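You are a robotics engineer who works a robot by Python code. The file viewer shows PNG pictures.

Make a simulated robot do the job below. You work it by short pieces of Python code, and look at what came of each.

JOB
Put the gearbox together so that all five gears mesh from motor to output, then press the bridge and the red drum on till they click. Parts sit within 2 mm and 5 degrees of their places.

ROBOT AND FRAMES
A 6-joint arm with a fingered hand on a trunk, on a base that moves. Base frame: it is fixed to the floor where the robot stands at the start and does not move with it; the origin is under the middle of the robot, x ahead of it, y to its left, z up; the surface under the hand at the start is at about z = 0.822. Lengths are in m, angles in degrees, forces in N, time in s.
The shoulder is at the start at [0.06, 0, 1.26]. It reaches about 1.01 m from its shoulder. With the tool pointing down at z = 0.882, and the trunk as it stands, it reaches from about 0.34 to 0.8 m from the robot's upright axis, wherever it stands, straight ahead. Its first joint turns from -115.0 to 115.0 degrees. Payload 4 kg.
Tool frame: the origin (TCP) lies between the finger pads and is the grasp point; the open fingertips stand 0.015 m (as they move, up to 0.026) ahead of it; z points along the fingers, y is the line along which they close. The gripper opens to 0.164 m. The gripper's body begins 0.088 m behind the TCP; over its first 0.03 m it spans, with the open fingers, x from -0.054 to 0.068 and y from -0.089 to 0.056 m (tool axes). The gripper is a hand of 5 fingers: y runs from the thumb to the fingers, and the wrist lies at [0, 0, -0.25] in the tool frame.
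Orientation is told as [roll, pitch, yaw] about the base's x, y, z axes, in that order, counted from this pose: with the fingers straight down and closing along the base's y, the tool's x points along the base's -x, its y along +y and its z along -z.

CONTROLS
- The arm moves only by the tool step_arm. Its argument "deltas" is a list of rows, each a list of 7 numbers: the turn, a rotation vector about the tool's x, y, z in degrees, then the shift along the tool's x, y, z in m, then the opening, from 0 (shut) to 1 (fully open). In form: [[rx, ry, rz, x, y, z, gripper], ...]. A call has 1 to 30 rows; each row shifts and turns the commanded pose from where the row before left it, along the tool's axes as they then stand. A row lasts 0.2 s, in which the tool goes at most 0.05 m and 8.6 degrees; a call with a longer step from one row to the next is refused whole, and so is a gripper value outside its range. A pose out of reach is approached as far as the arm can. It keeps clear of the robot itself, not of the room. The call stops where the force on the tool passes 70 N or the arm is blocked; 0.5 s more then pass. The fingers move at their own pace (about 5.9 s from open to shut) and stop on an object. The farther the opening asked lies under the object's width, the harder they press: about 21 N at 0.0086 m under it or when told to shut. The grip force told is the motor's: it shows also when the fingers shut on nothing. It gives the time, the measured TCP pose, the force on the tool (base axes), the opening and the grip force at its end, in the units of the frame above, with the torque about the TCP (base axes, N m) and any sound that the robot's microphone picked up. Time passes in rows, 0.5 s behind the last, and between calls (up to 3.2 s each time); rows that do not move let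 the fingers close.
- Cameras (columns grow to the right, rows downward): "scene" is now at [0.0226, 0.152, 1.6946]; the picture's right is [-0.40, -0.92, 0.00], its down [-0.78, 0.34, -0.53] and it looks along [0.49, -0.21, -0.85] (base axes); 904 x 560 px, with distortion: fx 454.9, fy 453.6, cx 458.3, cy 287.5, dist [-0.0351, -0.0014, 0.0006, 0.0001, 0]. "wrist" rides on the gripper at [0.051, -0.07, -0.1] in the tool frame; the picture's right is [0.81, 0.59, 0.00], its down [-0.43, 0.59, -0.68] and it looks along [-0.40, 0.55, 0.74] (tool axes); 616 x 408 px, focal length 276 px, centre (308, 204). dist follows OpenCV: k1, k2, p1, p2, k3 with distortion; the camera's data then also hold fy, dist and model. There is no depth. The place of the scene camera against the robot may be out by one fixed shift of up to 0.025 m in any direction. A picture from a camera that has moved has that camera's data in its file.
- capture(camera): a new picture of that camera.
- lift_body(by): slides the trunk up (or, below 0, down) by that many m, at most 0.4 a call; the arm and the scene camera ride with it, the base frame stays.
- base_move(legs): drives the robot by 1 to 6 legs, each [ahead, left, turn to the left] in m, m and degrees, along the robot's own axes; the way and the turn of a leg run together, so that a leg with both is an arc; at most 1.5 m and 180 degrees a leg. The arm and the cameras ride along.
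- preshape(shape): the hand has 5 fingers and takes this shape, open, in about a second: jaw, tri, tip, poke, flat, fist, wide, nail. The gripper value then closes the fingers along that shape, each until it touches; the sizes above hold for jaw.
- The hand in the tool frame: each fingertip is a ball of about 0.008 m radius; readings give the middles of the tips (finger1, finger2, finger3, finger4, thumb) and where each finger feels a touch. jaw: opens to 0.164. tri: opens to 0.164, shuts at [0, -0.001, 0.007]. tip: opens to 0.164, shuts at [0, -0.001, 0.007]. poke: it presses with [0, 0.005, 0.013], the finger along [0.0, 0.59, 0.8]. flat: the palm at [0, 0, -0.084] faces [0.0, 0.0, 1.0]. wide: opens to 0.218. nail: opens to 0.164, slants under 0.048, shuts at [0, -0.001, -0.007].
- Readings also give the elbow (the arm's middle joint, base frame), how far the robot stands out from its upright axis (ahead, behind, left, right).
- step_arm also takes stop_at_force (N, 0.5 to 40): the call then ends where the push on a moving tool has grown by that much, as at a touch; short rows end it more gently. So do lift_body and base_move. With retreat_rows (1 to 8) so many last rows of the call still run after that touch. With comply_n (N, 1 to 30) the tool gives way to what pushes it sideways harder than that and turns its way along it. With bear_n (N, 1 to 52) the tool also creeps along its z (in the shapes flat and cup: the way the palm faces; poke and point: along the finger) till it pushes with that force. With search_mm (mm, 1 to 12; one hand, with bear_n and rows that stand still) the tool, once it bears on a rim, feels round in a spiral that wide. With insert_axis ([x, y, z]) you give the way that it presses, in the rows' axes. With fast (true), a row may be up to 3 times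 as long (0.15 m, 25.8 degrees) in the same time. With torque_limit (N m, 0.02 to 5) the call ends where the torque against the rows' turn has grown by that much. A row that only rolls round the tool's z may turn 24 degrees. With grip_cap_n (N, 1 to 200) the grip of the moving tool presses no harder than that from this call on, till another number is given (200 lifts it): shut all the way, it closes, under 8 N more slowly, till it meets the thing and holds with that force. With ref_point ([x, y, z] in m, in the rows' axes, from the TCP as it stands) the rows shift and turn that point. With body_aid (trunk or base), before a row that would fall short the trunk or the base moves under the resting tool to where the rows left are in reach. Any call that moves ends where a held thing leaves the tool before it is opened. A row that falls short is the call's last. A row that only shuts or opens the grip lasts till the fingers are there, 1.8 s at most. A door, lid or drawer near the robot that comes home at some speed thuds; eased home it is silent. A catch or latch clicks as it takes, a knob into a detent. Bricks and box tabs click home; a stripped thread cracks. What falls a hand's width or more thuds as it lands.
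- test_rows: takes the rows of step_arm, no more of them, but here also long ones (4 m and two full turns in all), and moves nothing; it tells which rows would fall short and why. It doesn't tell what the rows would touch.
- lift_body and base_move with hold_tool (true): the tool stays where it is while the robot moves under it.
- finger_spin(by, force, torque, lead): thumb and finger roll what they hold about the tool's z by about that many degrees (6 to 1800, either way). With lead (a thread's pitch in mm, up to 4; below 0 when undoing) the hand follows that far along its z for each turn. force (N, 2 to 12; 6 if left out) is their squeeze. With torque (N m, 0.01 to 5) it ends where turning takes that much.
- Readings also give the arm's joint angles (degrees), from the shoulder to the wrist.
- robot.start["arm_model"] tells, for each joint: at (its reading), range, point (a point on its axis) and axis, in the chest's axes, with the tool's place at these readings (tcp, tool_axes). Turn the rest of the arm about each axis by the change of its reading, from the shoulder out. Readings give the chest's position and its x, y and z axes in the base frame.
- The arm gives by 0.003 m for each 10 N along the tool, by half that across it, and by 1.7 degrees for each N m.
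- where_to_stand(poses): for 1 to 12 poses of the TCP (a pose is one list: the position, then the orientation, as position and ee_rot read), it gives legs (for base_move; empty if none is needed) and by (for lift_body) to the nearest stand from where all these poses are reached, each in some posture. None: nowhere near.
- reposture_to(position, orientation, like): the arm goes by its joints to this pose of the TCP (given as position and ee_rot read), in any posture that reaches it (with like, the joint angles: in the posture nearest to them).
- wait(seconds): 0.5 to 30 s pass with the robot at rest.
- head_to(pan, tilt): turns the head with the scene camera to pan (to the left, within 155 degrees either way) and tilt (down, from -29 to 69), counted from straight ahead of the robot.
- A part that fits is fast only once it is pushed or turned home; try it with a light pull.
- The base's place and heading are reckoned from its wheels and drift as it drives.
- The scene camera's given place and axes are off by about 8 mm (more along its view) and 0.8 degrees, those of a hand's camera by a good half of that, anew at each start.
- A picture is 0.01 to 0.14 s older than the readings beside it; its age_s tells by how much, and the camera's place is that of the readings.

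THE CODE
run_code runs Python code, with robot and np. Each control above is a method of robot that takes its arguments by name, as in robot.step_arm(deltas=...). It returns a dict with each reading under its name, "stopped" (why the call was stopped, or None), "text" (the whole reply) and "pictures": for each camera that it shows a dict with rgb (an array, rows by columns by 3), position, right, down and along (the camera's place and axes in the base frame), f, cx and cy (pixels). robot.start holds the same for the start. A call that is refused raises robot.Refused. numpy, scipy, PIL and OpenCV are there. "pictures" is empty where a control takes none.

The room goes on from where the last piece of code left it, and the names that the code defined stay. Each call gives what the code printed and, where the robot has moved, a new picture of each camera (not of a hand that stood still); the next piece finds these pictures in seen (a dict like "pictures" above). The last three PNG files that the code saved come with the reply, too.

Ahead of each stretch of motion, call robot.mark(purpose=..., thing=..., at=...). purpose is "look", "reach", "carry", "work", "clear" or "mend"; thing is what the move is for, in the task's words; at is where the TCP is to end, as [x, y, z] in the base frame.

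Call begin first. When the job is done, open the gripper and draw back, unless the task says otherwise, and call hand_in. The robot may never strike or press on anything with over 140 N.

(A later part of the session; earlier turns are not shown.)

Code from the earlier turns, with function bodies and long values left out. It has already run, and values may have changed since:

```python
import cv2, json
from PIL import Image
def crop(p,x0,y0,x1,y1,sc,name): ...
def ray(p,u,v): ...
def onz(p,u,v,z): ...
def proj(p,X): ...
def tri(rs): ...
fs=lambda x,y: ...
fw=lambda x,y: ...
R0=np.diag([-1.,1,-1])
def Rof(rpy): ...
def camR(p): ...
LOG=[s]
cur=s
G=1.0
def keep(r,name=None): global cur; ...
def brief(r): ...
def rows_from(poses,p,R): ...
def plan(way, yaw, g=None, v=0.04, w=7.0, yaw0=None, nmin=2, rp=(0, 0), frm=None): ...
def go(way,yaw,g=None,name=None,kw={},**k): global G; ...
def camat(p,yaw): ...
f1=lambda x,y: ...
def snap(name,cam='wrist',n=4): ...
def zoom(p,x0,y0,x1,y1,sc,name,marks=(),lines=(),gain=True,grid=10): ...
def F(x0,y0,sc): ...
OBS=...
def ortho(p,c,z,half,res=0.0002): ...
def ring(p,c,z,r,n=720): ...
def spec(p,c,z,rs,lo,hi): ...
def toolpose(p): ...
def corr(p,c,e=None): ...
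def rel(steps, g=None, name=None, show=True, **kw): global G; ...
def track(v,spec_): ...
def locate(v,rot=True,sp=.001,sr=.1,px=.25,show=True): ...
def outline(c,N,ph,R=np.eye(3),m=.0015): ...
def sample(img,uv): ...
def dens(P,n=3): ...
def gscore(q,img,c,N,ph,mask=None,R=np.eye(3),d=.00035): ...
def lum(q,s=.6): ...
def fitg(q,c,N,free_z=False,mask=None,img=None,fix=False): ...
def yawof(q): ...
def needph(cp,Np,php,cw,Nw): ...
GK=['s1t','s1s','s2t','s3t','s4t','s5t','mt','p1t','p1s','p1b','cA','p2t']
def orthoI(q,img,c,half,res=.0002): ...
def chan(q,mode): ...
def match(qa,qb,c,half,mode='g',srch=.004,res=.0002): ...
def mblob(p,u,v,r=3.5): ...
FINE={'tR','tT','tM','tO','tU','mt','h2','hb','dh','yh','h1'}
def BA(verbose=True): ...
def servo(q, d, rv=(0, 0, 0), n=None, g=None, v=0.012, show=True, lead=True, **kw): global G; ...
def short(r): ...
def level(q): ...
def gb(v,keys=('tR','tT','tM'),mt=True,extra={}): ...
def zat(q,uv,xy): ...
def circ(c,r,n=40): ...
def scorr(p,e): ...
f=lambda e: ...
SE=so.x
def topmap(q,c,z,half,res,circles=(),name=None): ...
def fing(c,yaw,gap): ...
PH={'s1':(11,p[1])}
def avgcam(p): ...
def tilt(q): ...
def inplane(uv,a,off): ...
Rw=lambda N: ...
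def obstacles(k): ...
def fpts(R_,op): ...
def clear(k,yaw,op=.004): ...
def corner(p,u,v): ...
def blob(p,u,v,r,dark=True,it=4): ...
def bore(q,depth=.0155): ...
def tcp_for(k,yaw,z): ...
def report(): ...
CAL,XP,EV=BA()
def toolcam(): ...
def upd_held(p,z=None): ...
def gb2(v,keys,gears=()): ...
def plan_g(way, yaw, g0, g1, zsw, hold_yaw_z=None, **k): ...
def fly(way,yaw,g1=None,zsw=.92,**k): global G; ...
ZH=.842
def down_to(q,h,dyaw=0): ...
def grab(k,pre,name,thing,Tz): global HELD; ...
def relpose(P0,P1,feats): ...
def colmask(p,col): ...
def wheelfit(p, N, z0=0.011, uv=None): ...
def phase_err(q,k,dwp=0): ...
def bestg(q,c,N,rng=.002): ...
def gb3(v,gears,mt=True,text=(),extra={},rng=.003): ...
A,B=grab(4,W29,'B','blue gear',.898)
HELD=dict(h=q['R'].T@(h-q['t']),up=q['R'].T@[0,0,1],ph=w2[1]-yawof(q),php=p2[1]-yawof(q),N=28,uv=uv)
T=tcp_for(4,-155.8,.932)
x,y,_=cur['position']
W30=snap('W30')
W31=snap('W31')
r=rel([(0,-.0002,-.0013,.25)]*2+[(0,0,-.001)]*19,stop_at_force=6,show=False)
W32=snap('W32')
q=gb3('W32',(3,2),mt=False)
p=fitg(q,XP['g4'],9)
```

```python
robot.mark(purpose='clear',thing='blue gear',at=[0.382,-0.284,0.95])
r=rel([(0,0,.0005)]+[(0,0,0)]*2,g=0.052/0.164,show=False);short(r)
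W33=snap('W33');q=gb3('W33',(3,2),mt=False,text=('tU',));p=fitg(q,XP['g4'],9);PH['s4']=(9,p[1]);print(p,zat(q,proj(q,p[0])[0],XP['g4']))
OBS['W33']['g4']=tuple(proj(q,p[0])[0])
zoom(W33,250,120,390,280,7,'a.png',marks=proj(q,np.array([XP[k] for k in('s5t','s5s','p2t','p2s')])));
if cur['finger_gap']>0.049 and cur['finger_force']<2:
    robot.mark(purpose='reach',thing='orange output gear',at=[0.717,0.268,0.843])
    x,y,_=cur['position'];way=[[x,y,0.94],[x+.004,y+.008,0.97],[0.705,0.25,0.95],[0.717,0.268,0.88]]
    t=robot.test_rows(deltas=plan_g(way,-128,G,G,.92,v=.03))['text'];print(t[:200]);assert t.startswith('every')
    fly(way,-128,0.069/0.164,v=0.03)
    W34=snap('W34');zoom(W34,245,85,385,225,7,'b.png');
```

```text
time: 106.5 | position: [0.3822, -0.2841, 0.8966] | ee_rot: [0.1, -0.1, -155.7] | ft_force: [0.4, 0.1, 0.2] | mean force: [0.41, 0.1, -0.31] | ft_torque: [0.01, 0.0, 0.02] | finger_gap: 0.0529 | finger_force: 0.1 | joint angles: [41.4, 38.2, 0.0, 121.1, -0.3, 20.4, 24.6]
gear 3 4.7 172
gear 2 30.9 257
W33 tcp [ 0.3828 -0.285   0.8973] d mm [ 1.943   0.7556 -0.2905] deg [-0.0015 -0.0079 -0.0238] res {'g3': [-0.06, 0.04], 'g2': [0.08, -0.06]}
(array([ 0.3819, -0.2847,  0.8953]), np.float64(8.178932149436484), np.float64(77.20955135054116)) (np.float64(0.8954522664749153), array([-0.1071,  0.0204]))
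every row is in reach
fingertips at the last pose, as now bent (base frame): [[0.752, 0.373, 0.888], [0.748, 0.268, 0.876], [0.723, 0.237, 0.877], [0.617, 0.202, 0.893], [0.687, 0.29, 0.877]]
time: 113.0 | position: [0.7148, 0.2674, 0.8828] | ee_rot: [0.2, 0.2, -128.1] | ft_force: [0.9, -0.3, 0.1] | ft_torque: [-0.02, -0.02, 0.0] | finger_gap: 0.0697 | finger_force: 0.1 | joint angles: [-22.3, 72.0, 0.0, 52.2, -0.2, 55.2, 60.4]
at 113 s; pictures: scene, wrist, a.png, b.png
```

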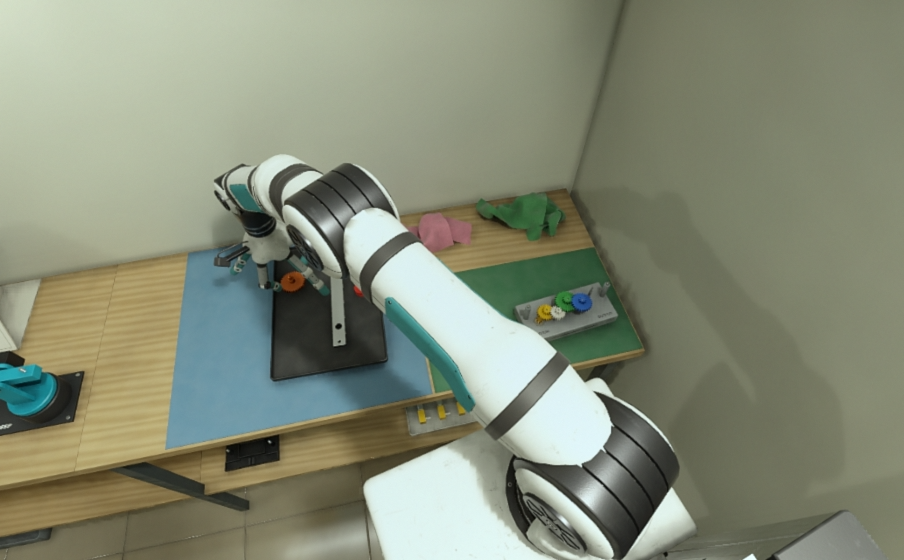

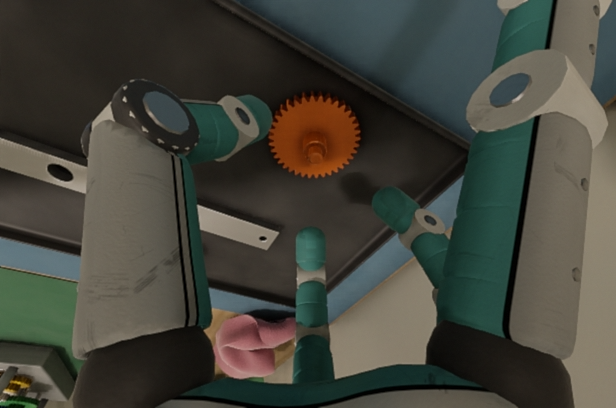

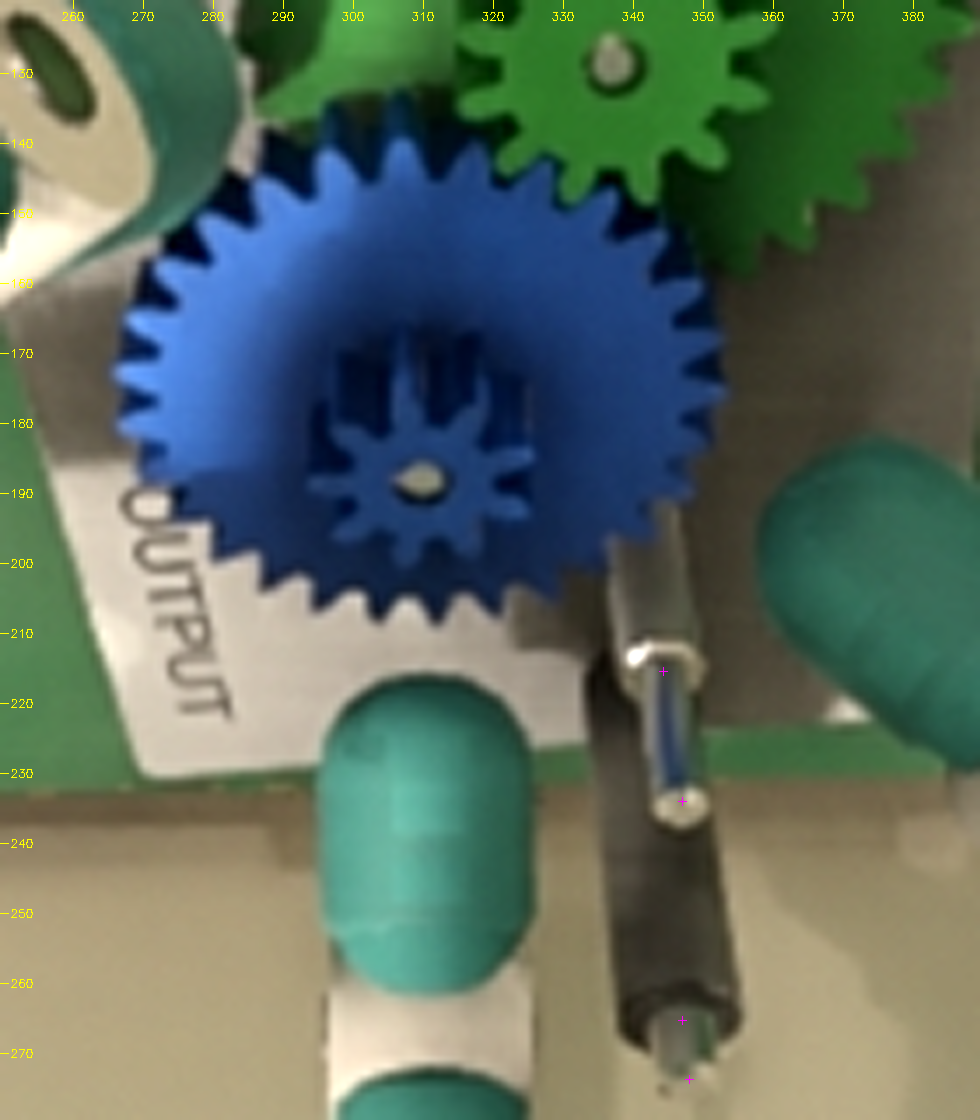

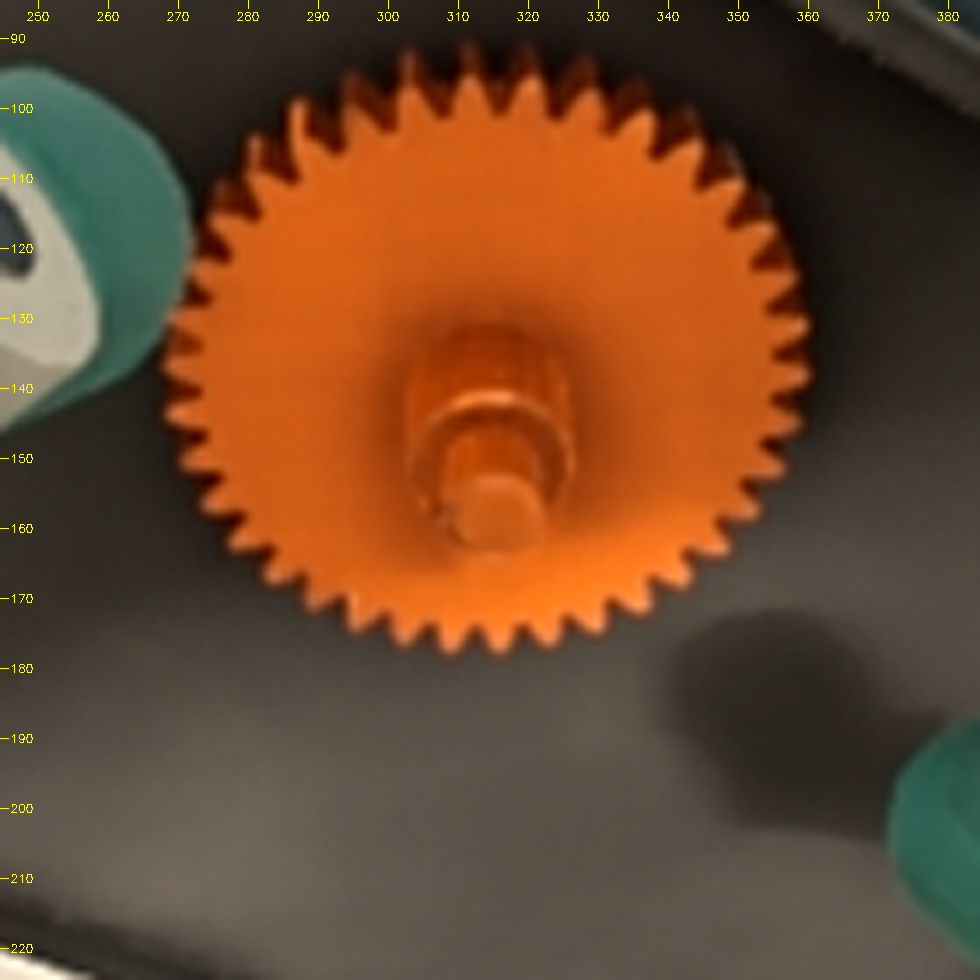

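```python
q=avgcam(W34);c0=onz(q,314,139,ZH-.0085);w=bestg(q,c0,36);print(w,q['t'],zat(q,(315.3,158),w[0]),zat(q,(315,150.5),w[0]))
down_to(q,w[0].copy())
W35=snap('W35');q=avgcam(W35);w=bestg(q,w[0],36,.003);print(w,w[0]-q['t'],q['t'])
ph=needph(XP['g4'],9,PH['s4'][1],XP['s5t'],36);print(ph)
assert np.linalg.norm((w[0]-q['t'])[:2])<.003 and q['t'][2]<.8445
A,B=grab(5,W35,'O','orange output gear',.906)
Image.fromarray(np.hstack([zoom(P,245,110,380,235,4,None) for P in(W35,A,B)])).save('a.png');Image.fromarray(np.hstack([W35['rgb'],A['rgb']])).save('b.png')
```

```text
(array([0.7178, 0.2666, 0.8335]), np.float64(9.27387945819709), np.float64(596.4228889192266)) [0.7149 0.2674 0.883 ] (np.float64(0.8521241862370849), array([0.1355, 0.0483])) (np.float64(0.844282114572804), array([0.2203, 0.0789]))
time: 114.3 | position: [0.7174, 0.2676, 0.8459] | ee_rot: [0.0, -0.1, -127.8] | ft_force: [-0.3, 0.2, -0.6] | ft_torque: [-0.04, 0.01, 0.0] | finger_gap: 0.0697 | finger_force: 0.0 | joint angles: [-22.1, 77.6, 0.0, 47.2, 0.0, 55.1, 59.9]
time: 116.4 | position: [0.7168, 0.2696, 0.8416] | ee_rot: [0.1, 0.0, -127.8] | ft_force: [0.9, -0.1, 1.7] | ft_torque: [-0.01, -0.05, -0.05] | finger_gap: 0.0698 | finger_force: 0.0 | joint angles: [-22.2, 78.2, 0.0, 46.8, 0.0, 54.9, 60.0] | stopped in row 8: the force on the tool changed by as much as was asked; the commanded pose now lies on the row's line, as far along as the tool got
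(array([0.7176, 0.2692, 0.8335]), np.float64(9.241959143210986), np.float64(639.6660875553578)) [ 0.0005  0.0004 -0.0074] [0.7171 0.2688 0.8409]
1.1263004926338738
time: 118.1 | position: [0.7181, 0.2685, 0.8441] | ee_rot: [0.1, 0.0, -127.8] | ft_force: [-0.7, -0.8, 6.9] | mean force: [0.21, -0.37, 3.44] | ft_torque: [0.02, 0.01, -0.02] | finger_gap: 0.0513 | finger_force: 9.6 | joint angles: [-22.1, 78.0, 0.0, 46.7, 0.0, 55.1, 59.9]
time: 119.2 | position: [0.7164, 0.269, 0.8639] | ee_rot: [0.0, 0.0, -127.8] | ft_force: [-0.1, -0.3, -1.1] | ft_torque: [0.01, -0.02, -0.01] | finger_gap: 0.0501 | finger_force: 9.6 | joint angles: [-22.2, 75.1, 0.0, 49.3, 0.0, 55.4, 59.9]
at 119 s; pictures: scene, wrist, a.png, b.png
```

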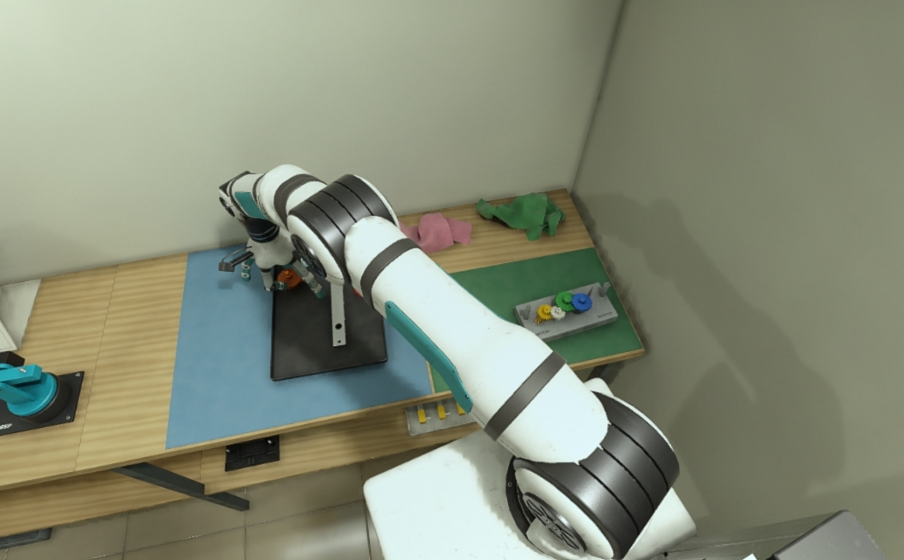

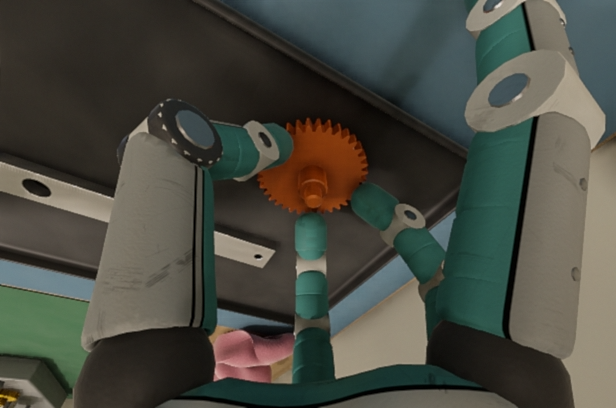

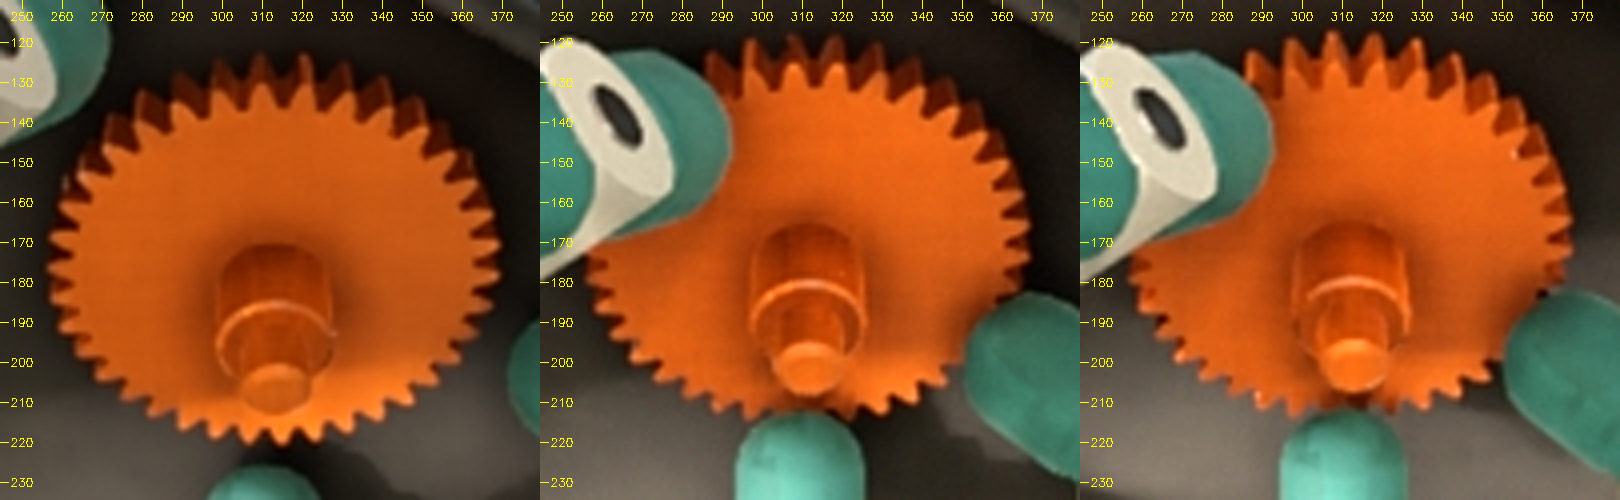

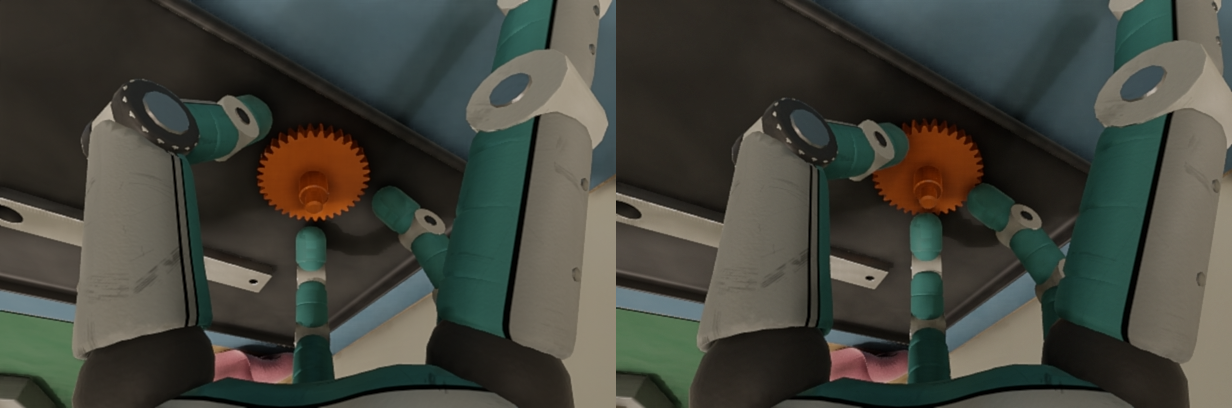

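```python
q=relpose(W35,A,[((252,282),.834,.006),((266,284),.834,.009),((14,214),.834,.004),((445,160),.832,.008),((340,322),.832,.012)])
wa=fitg(q,onz(q,311.5,177,ZH-.0085),36,mask=colmask(A,None));print(wa,q['R'].T@(wa[0]+[0,0,.0085]-q['t']))
def toolq(p):
    q=dict(p);C=R0@camR(toolcam());q.update(position=R0@toolcam()['position'],right=C[:,0],down=C[:,1],along=C[:,2]);return q
def ofit(p,uv,free=True,z=-.010):
    q=toolq(p);a=p['rgb'].astype(np.float32);m=1-cv2.dilate(((a[...,1]>1.15*a[...,0])&(a[...,1]>35)).astype(np.uint8),np.ones((5,5))).astype(np.float32)
    if uv[1]<179:cv2.fillPoly(m,[np.array([(240,110),(285,122),(296,145),(288,165),(250,178)])],0)
    c,ph,sc=fitg(q,onz(q,*uv,z),36,free,mask=m);c,ph,sc=fitg(q,c,36,free,mask=m);return R0@c,ph,sc
print(ofit(W35,(313,182)),ofit(A,(311.5,177)),ofit(B,(312.5,176.3)),sep='\n')
e=F(250,120,7);OBS['W33'].update(s5t=e(681,806),s5s=e(663,669),p2s=e(680,1018))
for k in('g2','g3','g4'):FINE.add(k)
old={k:v.copy() for k,v in XP.items()};print({k:sum(k in OBS[v] for v in OBS) for k in('g2','g3','g4')})
qq=locate('W33');print('s5 from W33',onz(qq,*OBS['W33']['s5s'],XP['s5s'][2]),XP['s5s'],'p2',onz(qq,*OBS['W33']['p2s'],XP['p2s'][2]),XP['p2s'])
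```

```text
n 5 shift [0.     0.0005 0.0062] [ 1.4919 -1.101  -0.0956] [-0.08 -0.08 -0.11 -0.41  0.07  3.01  0.34 -0.03 -1.78  0.2 ]
(array([0.7176, 0.2683, 0.8335]), np.float64(8.489247743806605), np.float64(255.92025909551126)) [-0.0006  0.001   0.0051]
(array([0.0004, 0.0005, 0.0079]), np.float64(6.996027732025937), np.float64(645.0534518588528))
(array([ 0.0004, -0.001 ,  0.0103]), np.float64(7.039613013196666), np.float64(338.15024686131926))
(array([ 0.0006, -0.0007,  0.0111]), np.float64(7.6161387794910524), np.float64(237.56272903881626))
{'g2': 8, 'g3': 4, 'g4': 1}
W33 tcp [ 0.3828 -0.285   0.8972] d mm [ 1.9846  0.7431 -0.3211] deg [-0.0502  0.0057  0.006 ] res {'g3': [-0.11, 0.09], 'g2': [0.04, -0.06], 'g4': [0.13, -0.11], 's5t': [0.01, -0.63], 's5s': [-0.15, 0.29], 'p2s': [0.12, 0.24]}
s5 from W33 [ 0.3959 -0.3146  0.8877] [ 0.3958 -0.3148  0.8877] p2 [ 0.3922 -0.3512  0.8964] [ 0.3922 -0.3515  0.8964]
at 119 s; pictures: none, as the robot has not moved
```

```python
q=avgcam(W35)
for N in(34,35,36,37):print(N,fitg(q,w[0],N)[1:])
print(spec(q,w[0],w[0][2],[.0265,.027,.0275],20,50))
c,phs,sc=ofit(B,(312.5,176.3),False,-.0115);print(c,phs,sc)
qt=toolq(B)
HELD=dict(h=c-[0,0,.0085],up=avgcam(A)['R'].T@[0,0,1],ph=phs,N=36)
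print([round(ph-HELD['ph']+10*i,1) for i in range(-12,-7)],HELD)
zoom(B,245,110,380,225,8,'a.png',lines=[proj(qt,outline(R0@c,36,phs)),proj(qt,circ(R0@c+[0,0,.0186],.0037)),proj(qt,circ(R0@c+[0,0,.0108],.007))]);
```

```text
34 (np.float64(3.776750372045955), np.float64(298.4784857199587))
35 (np.float64(1.0603867528372466), np.float64(336.10147037855256))
36 (np.float64(9.241022580114029), np.float64(639.6689690898033))
37 (np.float64(0.03510813657583389), np.float64(401.49663726894954))
[(36, 83.2, 9.23), (39, 9.2, 3.48), (33, 9.0, 5.76)]
[ 0.0005 -0.0004  0.0115] 7.619254712091295 235.94038309047184
[np.float64(-126.5), np.float64(-116.5), np.float64(-106.5), np.float64(-96.5), np.float64(-86.5)] {'h': array([ 0.0005, -0.0004,  0.003 ]), 'up': array([-0.001 ,  0.0013, -1.    ]), 'ph': np.float64(7.619254712091295), 'N': 36}
at 119 s; pictures: a.png
```

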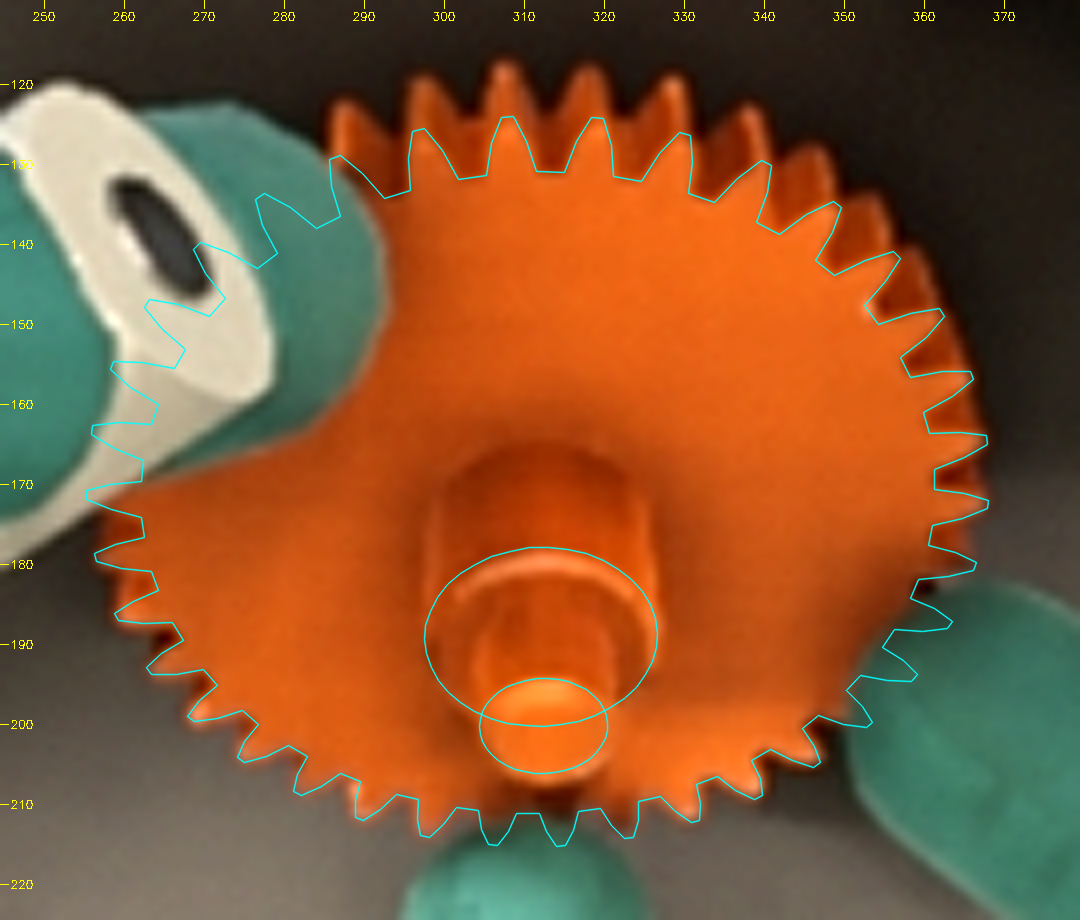

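```python
T=tcp_for(5,-106.5,.94);x,y,_=cur['position']
fly([[x-.006,y-.01,0.965],[T[0]+.004,T[1]+.008,0.97],T],-106.5,zsw=.88,v=0.03)
W36=snap('W36')
def upd_or(P):
    c,phs,sc=ofit(P,(312.5,176.3),False,-.0115);HELD.update(h=c-[0,0,.0085],ph=phs);print('held',HELD['h'],phs,sc)
upd_or(W36)
q=gb3('W36',(4,3),mt=False);print(XP['s5t']-bore(q),level(q),yawof(q));pe=phase_err(q,5)
zoom(W36,220,0,460,260,4,'a.png',marks=proj(q,np.array([XP[k] for k in GK+['g1','g2','g3','p2s'] if k in XP])));
```

```text
time: 125.6 | position: [0.3961, -0.3165, 0.9385] | ee_rot: [-0.3, 0.2, -106.6] | ft_force: [0.6, 0.0, 0.1] | ft_torque: [0.02, 0.0, 0.0] | finger_gap: 0.0501 | finger_force: 9.8 | joint angles: [43.3, 35.1, 0.0, 116.4, 0.2, 28.8, -27.0]
held [ 0.0006 -0.0001  0.003 ] 8.198609430477395 191.9669232784194
gear 4 8.2 149
gear 3 4.5 184
W36 tcp [ 0.3972 -0.3156  0.9374] d mm [ 0.2491 -0.0134 -0.3898] deg [-0.0066  0.0014  0.0016] res {'g4': [0.08, 0.0], 'g3': [-0.08, -0.01]}
[-0.0013  0.0001 -0.0172] [-0.2465 -0.3177  0.    ] -106.48099496038574
phase err -0.6067791890950787 pinion turned in hand 0
at 126 s; pictures: scene, wrist, a.png
```

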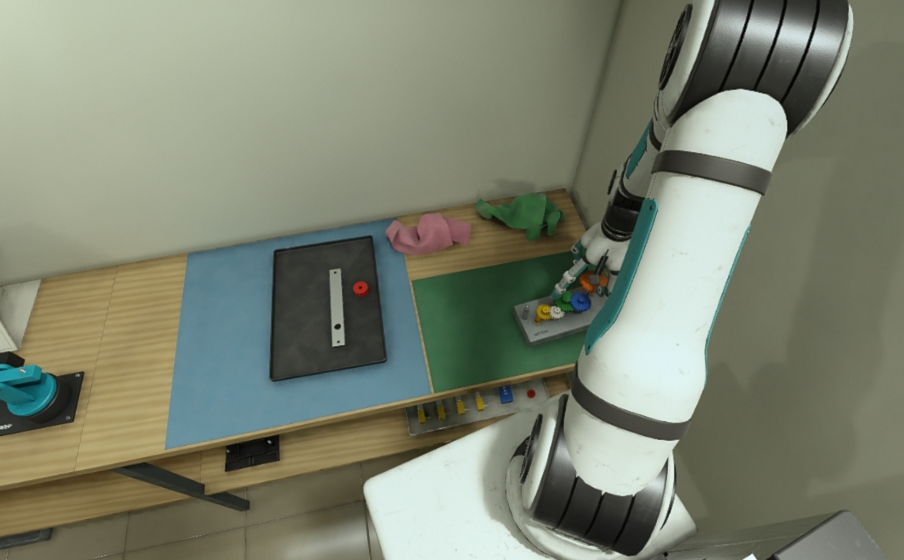

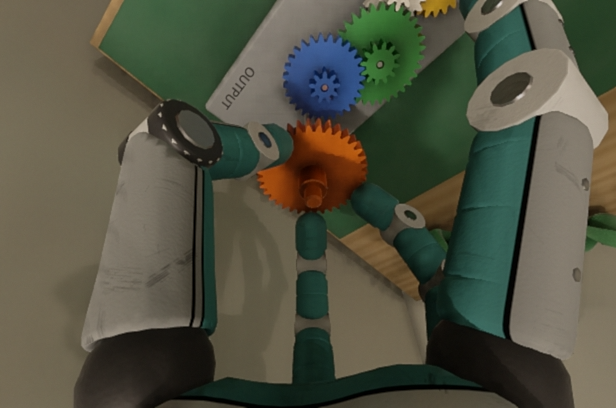

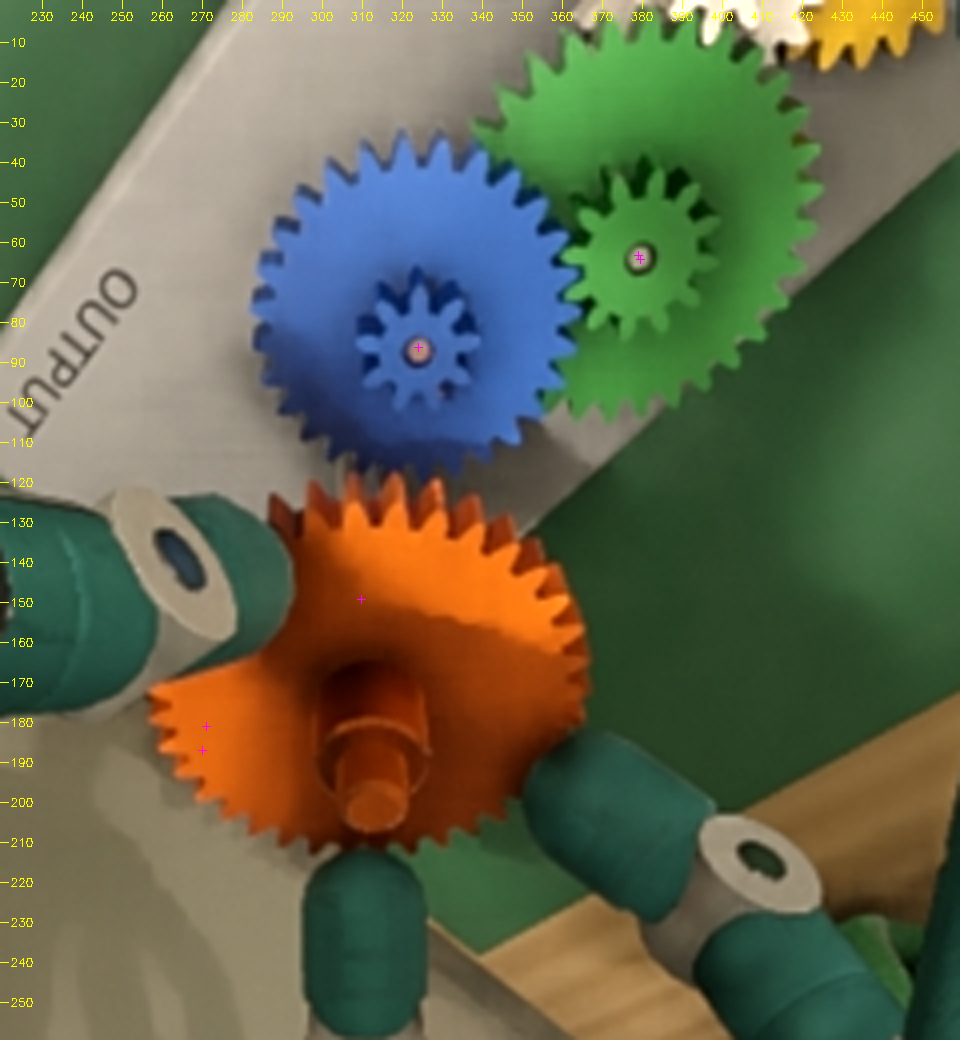

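```python
u=(XP['s5t']-XP['s4t'])*[1,1,0];u/=np.linalg.norm(u);S5=XP['s5t']+u*.0003
servo(q,S5+[0,0,.003]-bore(q),level(q)*.6+[0,0,pe],v=.006)
W37=snap('W37');upd_or(W37)
q=gb3('W37',(4,3),mt=False,text=('tO','tU'));print(S5-bore(q),level(q),yawof(q));pe=phase_err(q,5)
```

```text
time: 126.7 | position: [0.3956, -0.3166, 0.9239] | ee_rot: [0.2, 0.2, -106.8] | ft_force: [0.0, -0.2, -0.6] | ft_torque: [0.02, -0.02, -0.02] | finger_gap: 0.0501 | finger_force: 10.2 | joint angles: [43.5, 36.8, 0.0, 116.4, 0.5, 26.7, -27.0]
held [ 0.0004 -0.0003  0.003 ] 7.685534891515082 220.3830542687757
gear 4 7.9 160
gear 3 4.5 171
W37 tcp [ 0.3963 -0.3162  0.9241] d mm [ 0.8608  1.0576 -0.956 ] deg [-0.0718 -0.0058  0.0827] res {'g4': [0.18, -0.11], 'g3': [-0.15, -0.1], 'tO': [0.01, 0.09], 'tU': [-0.0, 0.17]}
[-0.0002  0.0006 -0.004 ] [-0.1383  0.1008  0.    ] -106.96049535089274
phase err 0.46059232523354865 pinion turned in hand 0
at 127 s; pictures: scene, wrist
```

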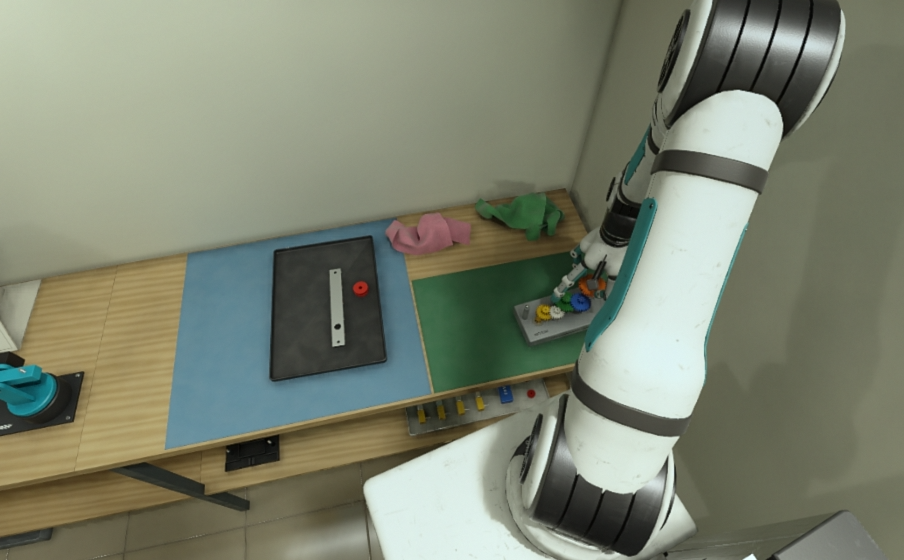

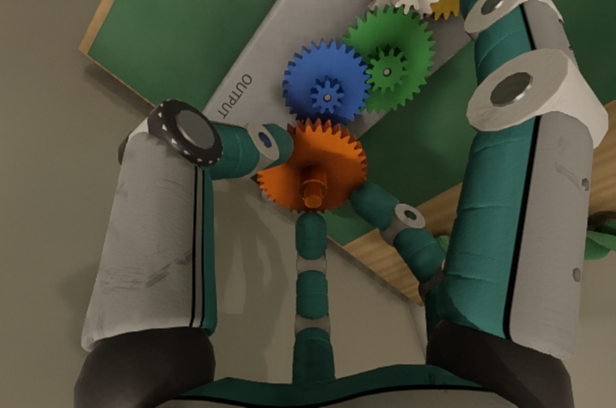

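```python
r=rel([(-.0001,.0005,-.0012,.2),(0,.0002,-.0012,.1)]+[(0,0,-.001)]*20,stop_at_force=6,show=False);short(r)
W38=snap('W38');q=gb3('W38',(4,3),mt=False,text=('tO',));XP['g5']=np.r_[S5[:2],XP['g1'][2]+.032]
print('top above seat',(q['t']+q['R']@HELD['h'])-XP['g5'],level(q),yawof(q))
zoom(W38,240,85,390,230,7,'a.png');
```

```text
time: 131.7 | position: [0.3959, -0.3158, 0.9058] | ee_rot: [0.2, 0.2, -106.8] | ft_force: [0.1, 0.5, 0.1] | ft_torque: [0.02, 0.01, 0.01] | finger_gap: 0.0506 | finger_force: 10.4 | joint angles: [43.4, 39.5, 0.0, 115.6, 0.6, 24.7, -27.0] | stopped in row 22: the force on the tool changed by as much as was asked; the commanded pose now lies on the row's line, as far along as the tool got
gear 4 8.3 195
gear 3 4.6 168
W38 tcp [ 0.3966 -0.3159  0.9056] d mm [-0.1252  0.229   0.1669] deg [-0.0108  0.0089  0.0202] res {'g4': [0.03, 0.04], 'g3': [-0.01, -0.07], 'tO': [-0.02, 0.03]}
top above seat [ 0.0004 -0.0003 -0.0008] [-0.2243  0.2741  0.    ] -106.86722287968898
at 132 s; pictures: scene, wrist, a.png
```

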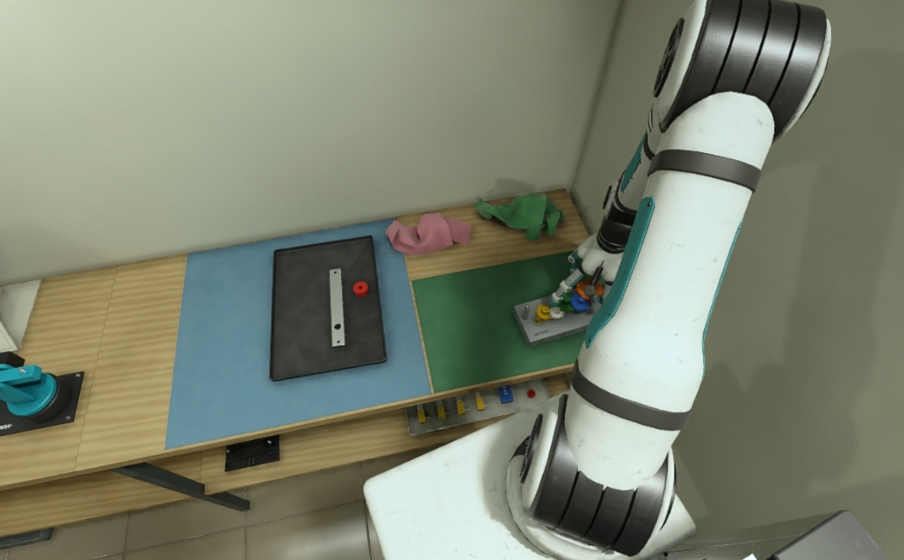

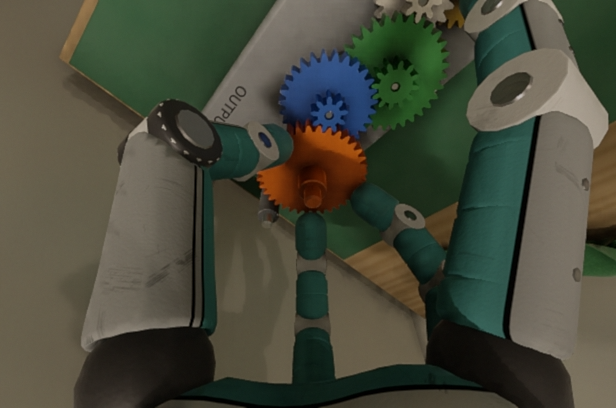

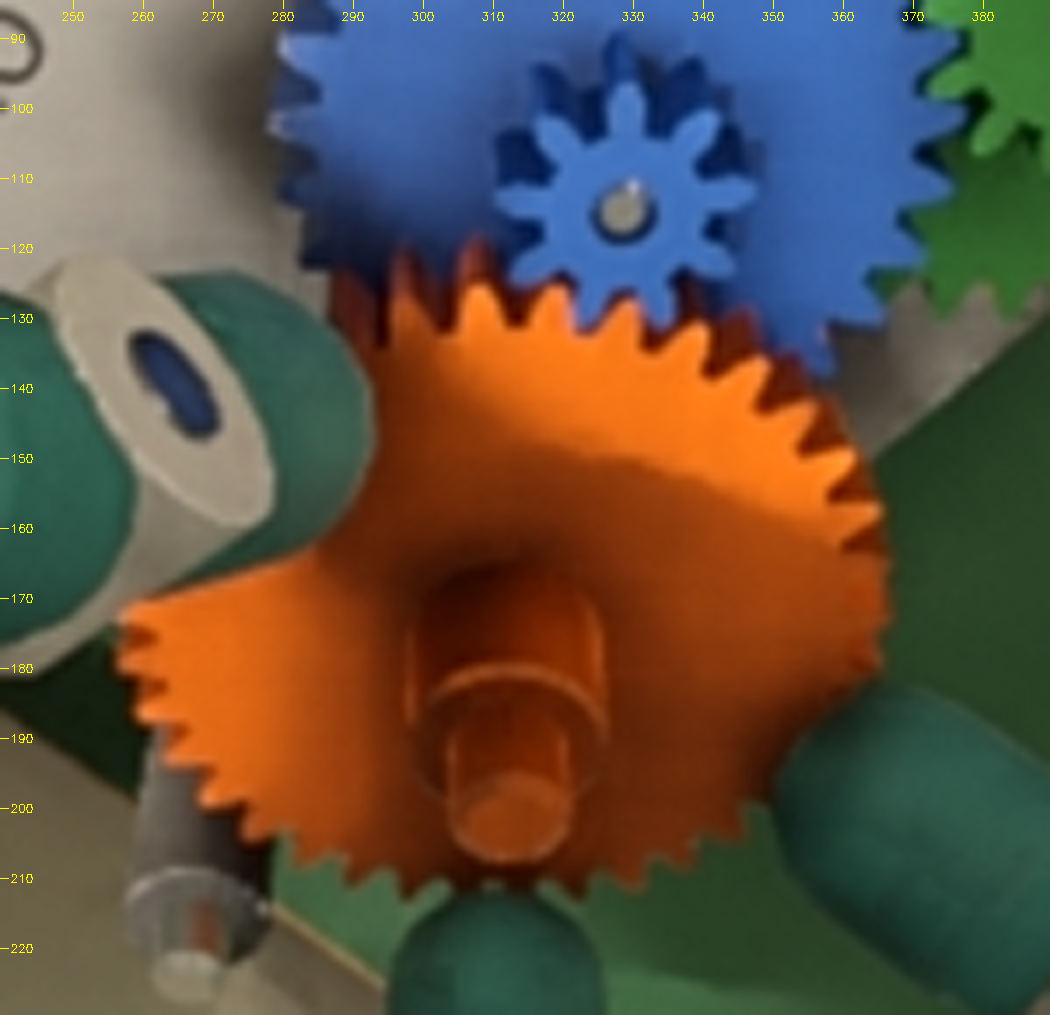

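```python
robot.mark(purpose='clear',thing='orange output gear',at=[0.396,-0.316,0.96])
r=rel([(0,0,.0005)]+[(0,0,0)]*2,g=0.065/0.164,show=False);short(r)
W39=snap('W39');q=gb3('W39',(4,3),mt=False,text=('tO',));w=fitg(q,XP['g5']-[0,0,.0085],36);print(w,zat(q,proj(q,w[0])[0],XP['g5']))
zoom(W39,240,85,390,240,7,'a.png',marks=proj(q,np.array([XP[k] for k in('p2t','p2s')])));
if cur['finger_gap']>0.061 and cur['finger_force']<2:
    BC=(XP['h1']+XP['h2'])/2;T=BC+Rof([0,0,-193.3])@[0,.002,0]
    robot.mark(purpose='reach',thing='bridge',at=[float(T[0]),float(T[1]),0.843])
    x,y,_=cur['position'];way=[[x,y,0.945],[x+.004,y+.008,0.975],[T[0]-.008,T[1]-.016,0.95],[T[0],T[1],0.878]]
    t=robot.test_rows(deltas=plan_g(way,-193.3,G,G,.935,v=.03))['text'];print(t[:100]);assert t.startswith('every')
    fly(way,-193.3,0.042/0.164,zsw=.935,v=0.03)
    W40=snap('W40')
```

```text
time: 133.4 | position: [0.3985, -0.3096, 0.9036] | ee_rot: [0.1, 0.7, -107.0] | ft_force: [7.8, 12.6, -3.6] | mean force: [6.2, 10.45, -2.21] | ft_torque: [0.32, -0.2, -0.1] | finger_gap: 0.0648 | finger_force: 0.0 | joint angles: [43.3, 39.6, 0.0, 115.8, 1.9, 24.8, -28.0]
gear 4 8.4 194
gear 3 4.7 196
W39 tcp [ 0.398  -0.3107  0.9044] d mm [1.7952 0.9316 0.4087] deg [0.002  0.004  0.0046] res {'g4': [0.04, 0.07], 'g3': [0.0, -0.07]}
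(array([ 0.3959, -0.315 ,  0.8948]), np.float64(0.36422617918763284), np.float64(393.0838580729134)) (np.float64(0.8948005479955575), array([0.0046, 0.0034]))
every row is in reach
fingertips at the last pose, as now bent (base frame): [[0.728, 0.191, 0.885],
time: 138.7 | position: [0.6107, 0.1826, 0.8732] | ee_rot: [1.1, 0.1, 167.1] | ft_force: [0.3, 0.0, 0.5] | ft_torque: [0.0, 0.0, 0.0] | finger_gap: 0.0425 | finger_force: 0.1 | joint angles: [-18.7, 54.8, 0.0, 89.4, -1.5, 36.1, 122.9]
at 139 s; pictures: scene, wrist, a.png
```

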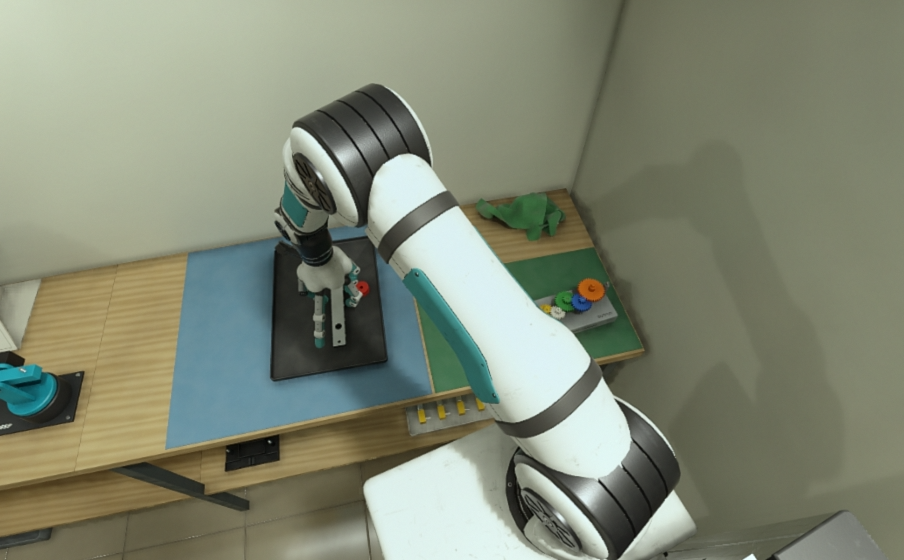

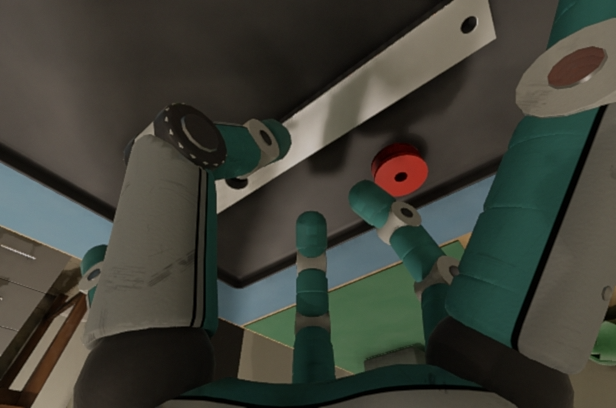

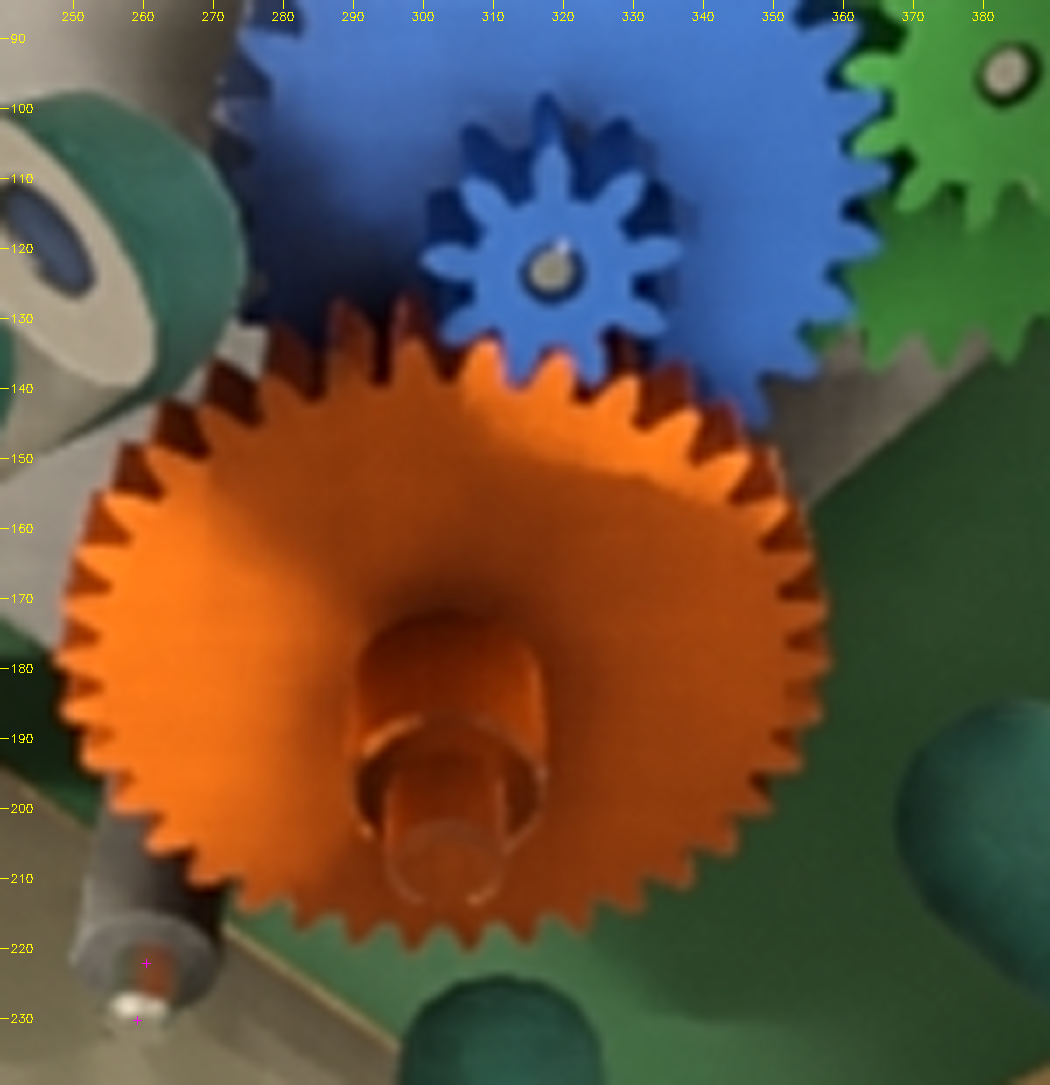

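```python
Sq=scorr(seen['scene'],SE)
e1,e2=onz(Sq,643,351,.822),onz(Sq,593,248,.822);n_=np.cross([0,0,1],e2-e1);n_/=np.linalg.norm(n_);print('table edge',e1,e2,n_)
r39=[x for x in LOG if abs(x['time']-133.4)<.06][0];f4=np.array(r39['position'])+Rof(r39['ee_rot'])@np.array(r39['fingertips'][3]);print(r39.get('touch'),f4,(f4-e1)@n_,(XP['s5t']-e1)@n_,(XP['p2t']-e1)@n_)
q=avgcam(W40);ZB=.8338
im=ortho(q,BC,ZB,.11,.0002);Image.fromarray(im[:,350:750].transpose(1,0,2)[:,::-1].copy()).save('a.png')
zoom(W40,210,0,510,220,4,'b.png');
```

```text
table edge [ 0.2525 -0.3765  0.822 ] [ 0.5313 -0.4282  0.822 ] [ 0.1822  0.9833 -0.    ]
[None, None, None, [-0.1084, -0.0301, 0.0025], None] [ 0.3375 -0.3947  0.9027] -0.0023862550409278877 0.0867909754009612 0.05007504398747586
at 139 s; pictures: a.png, b.png
```

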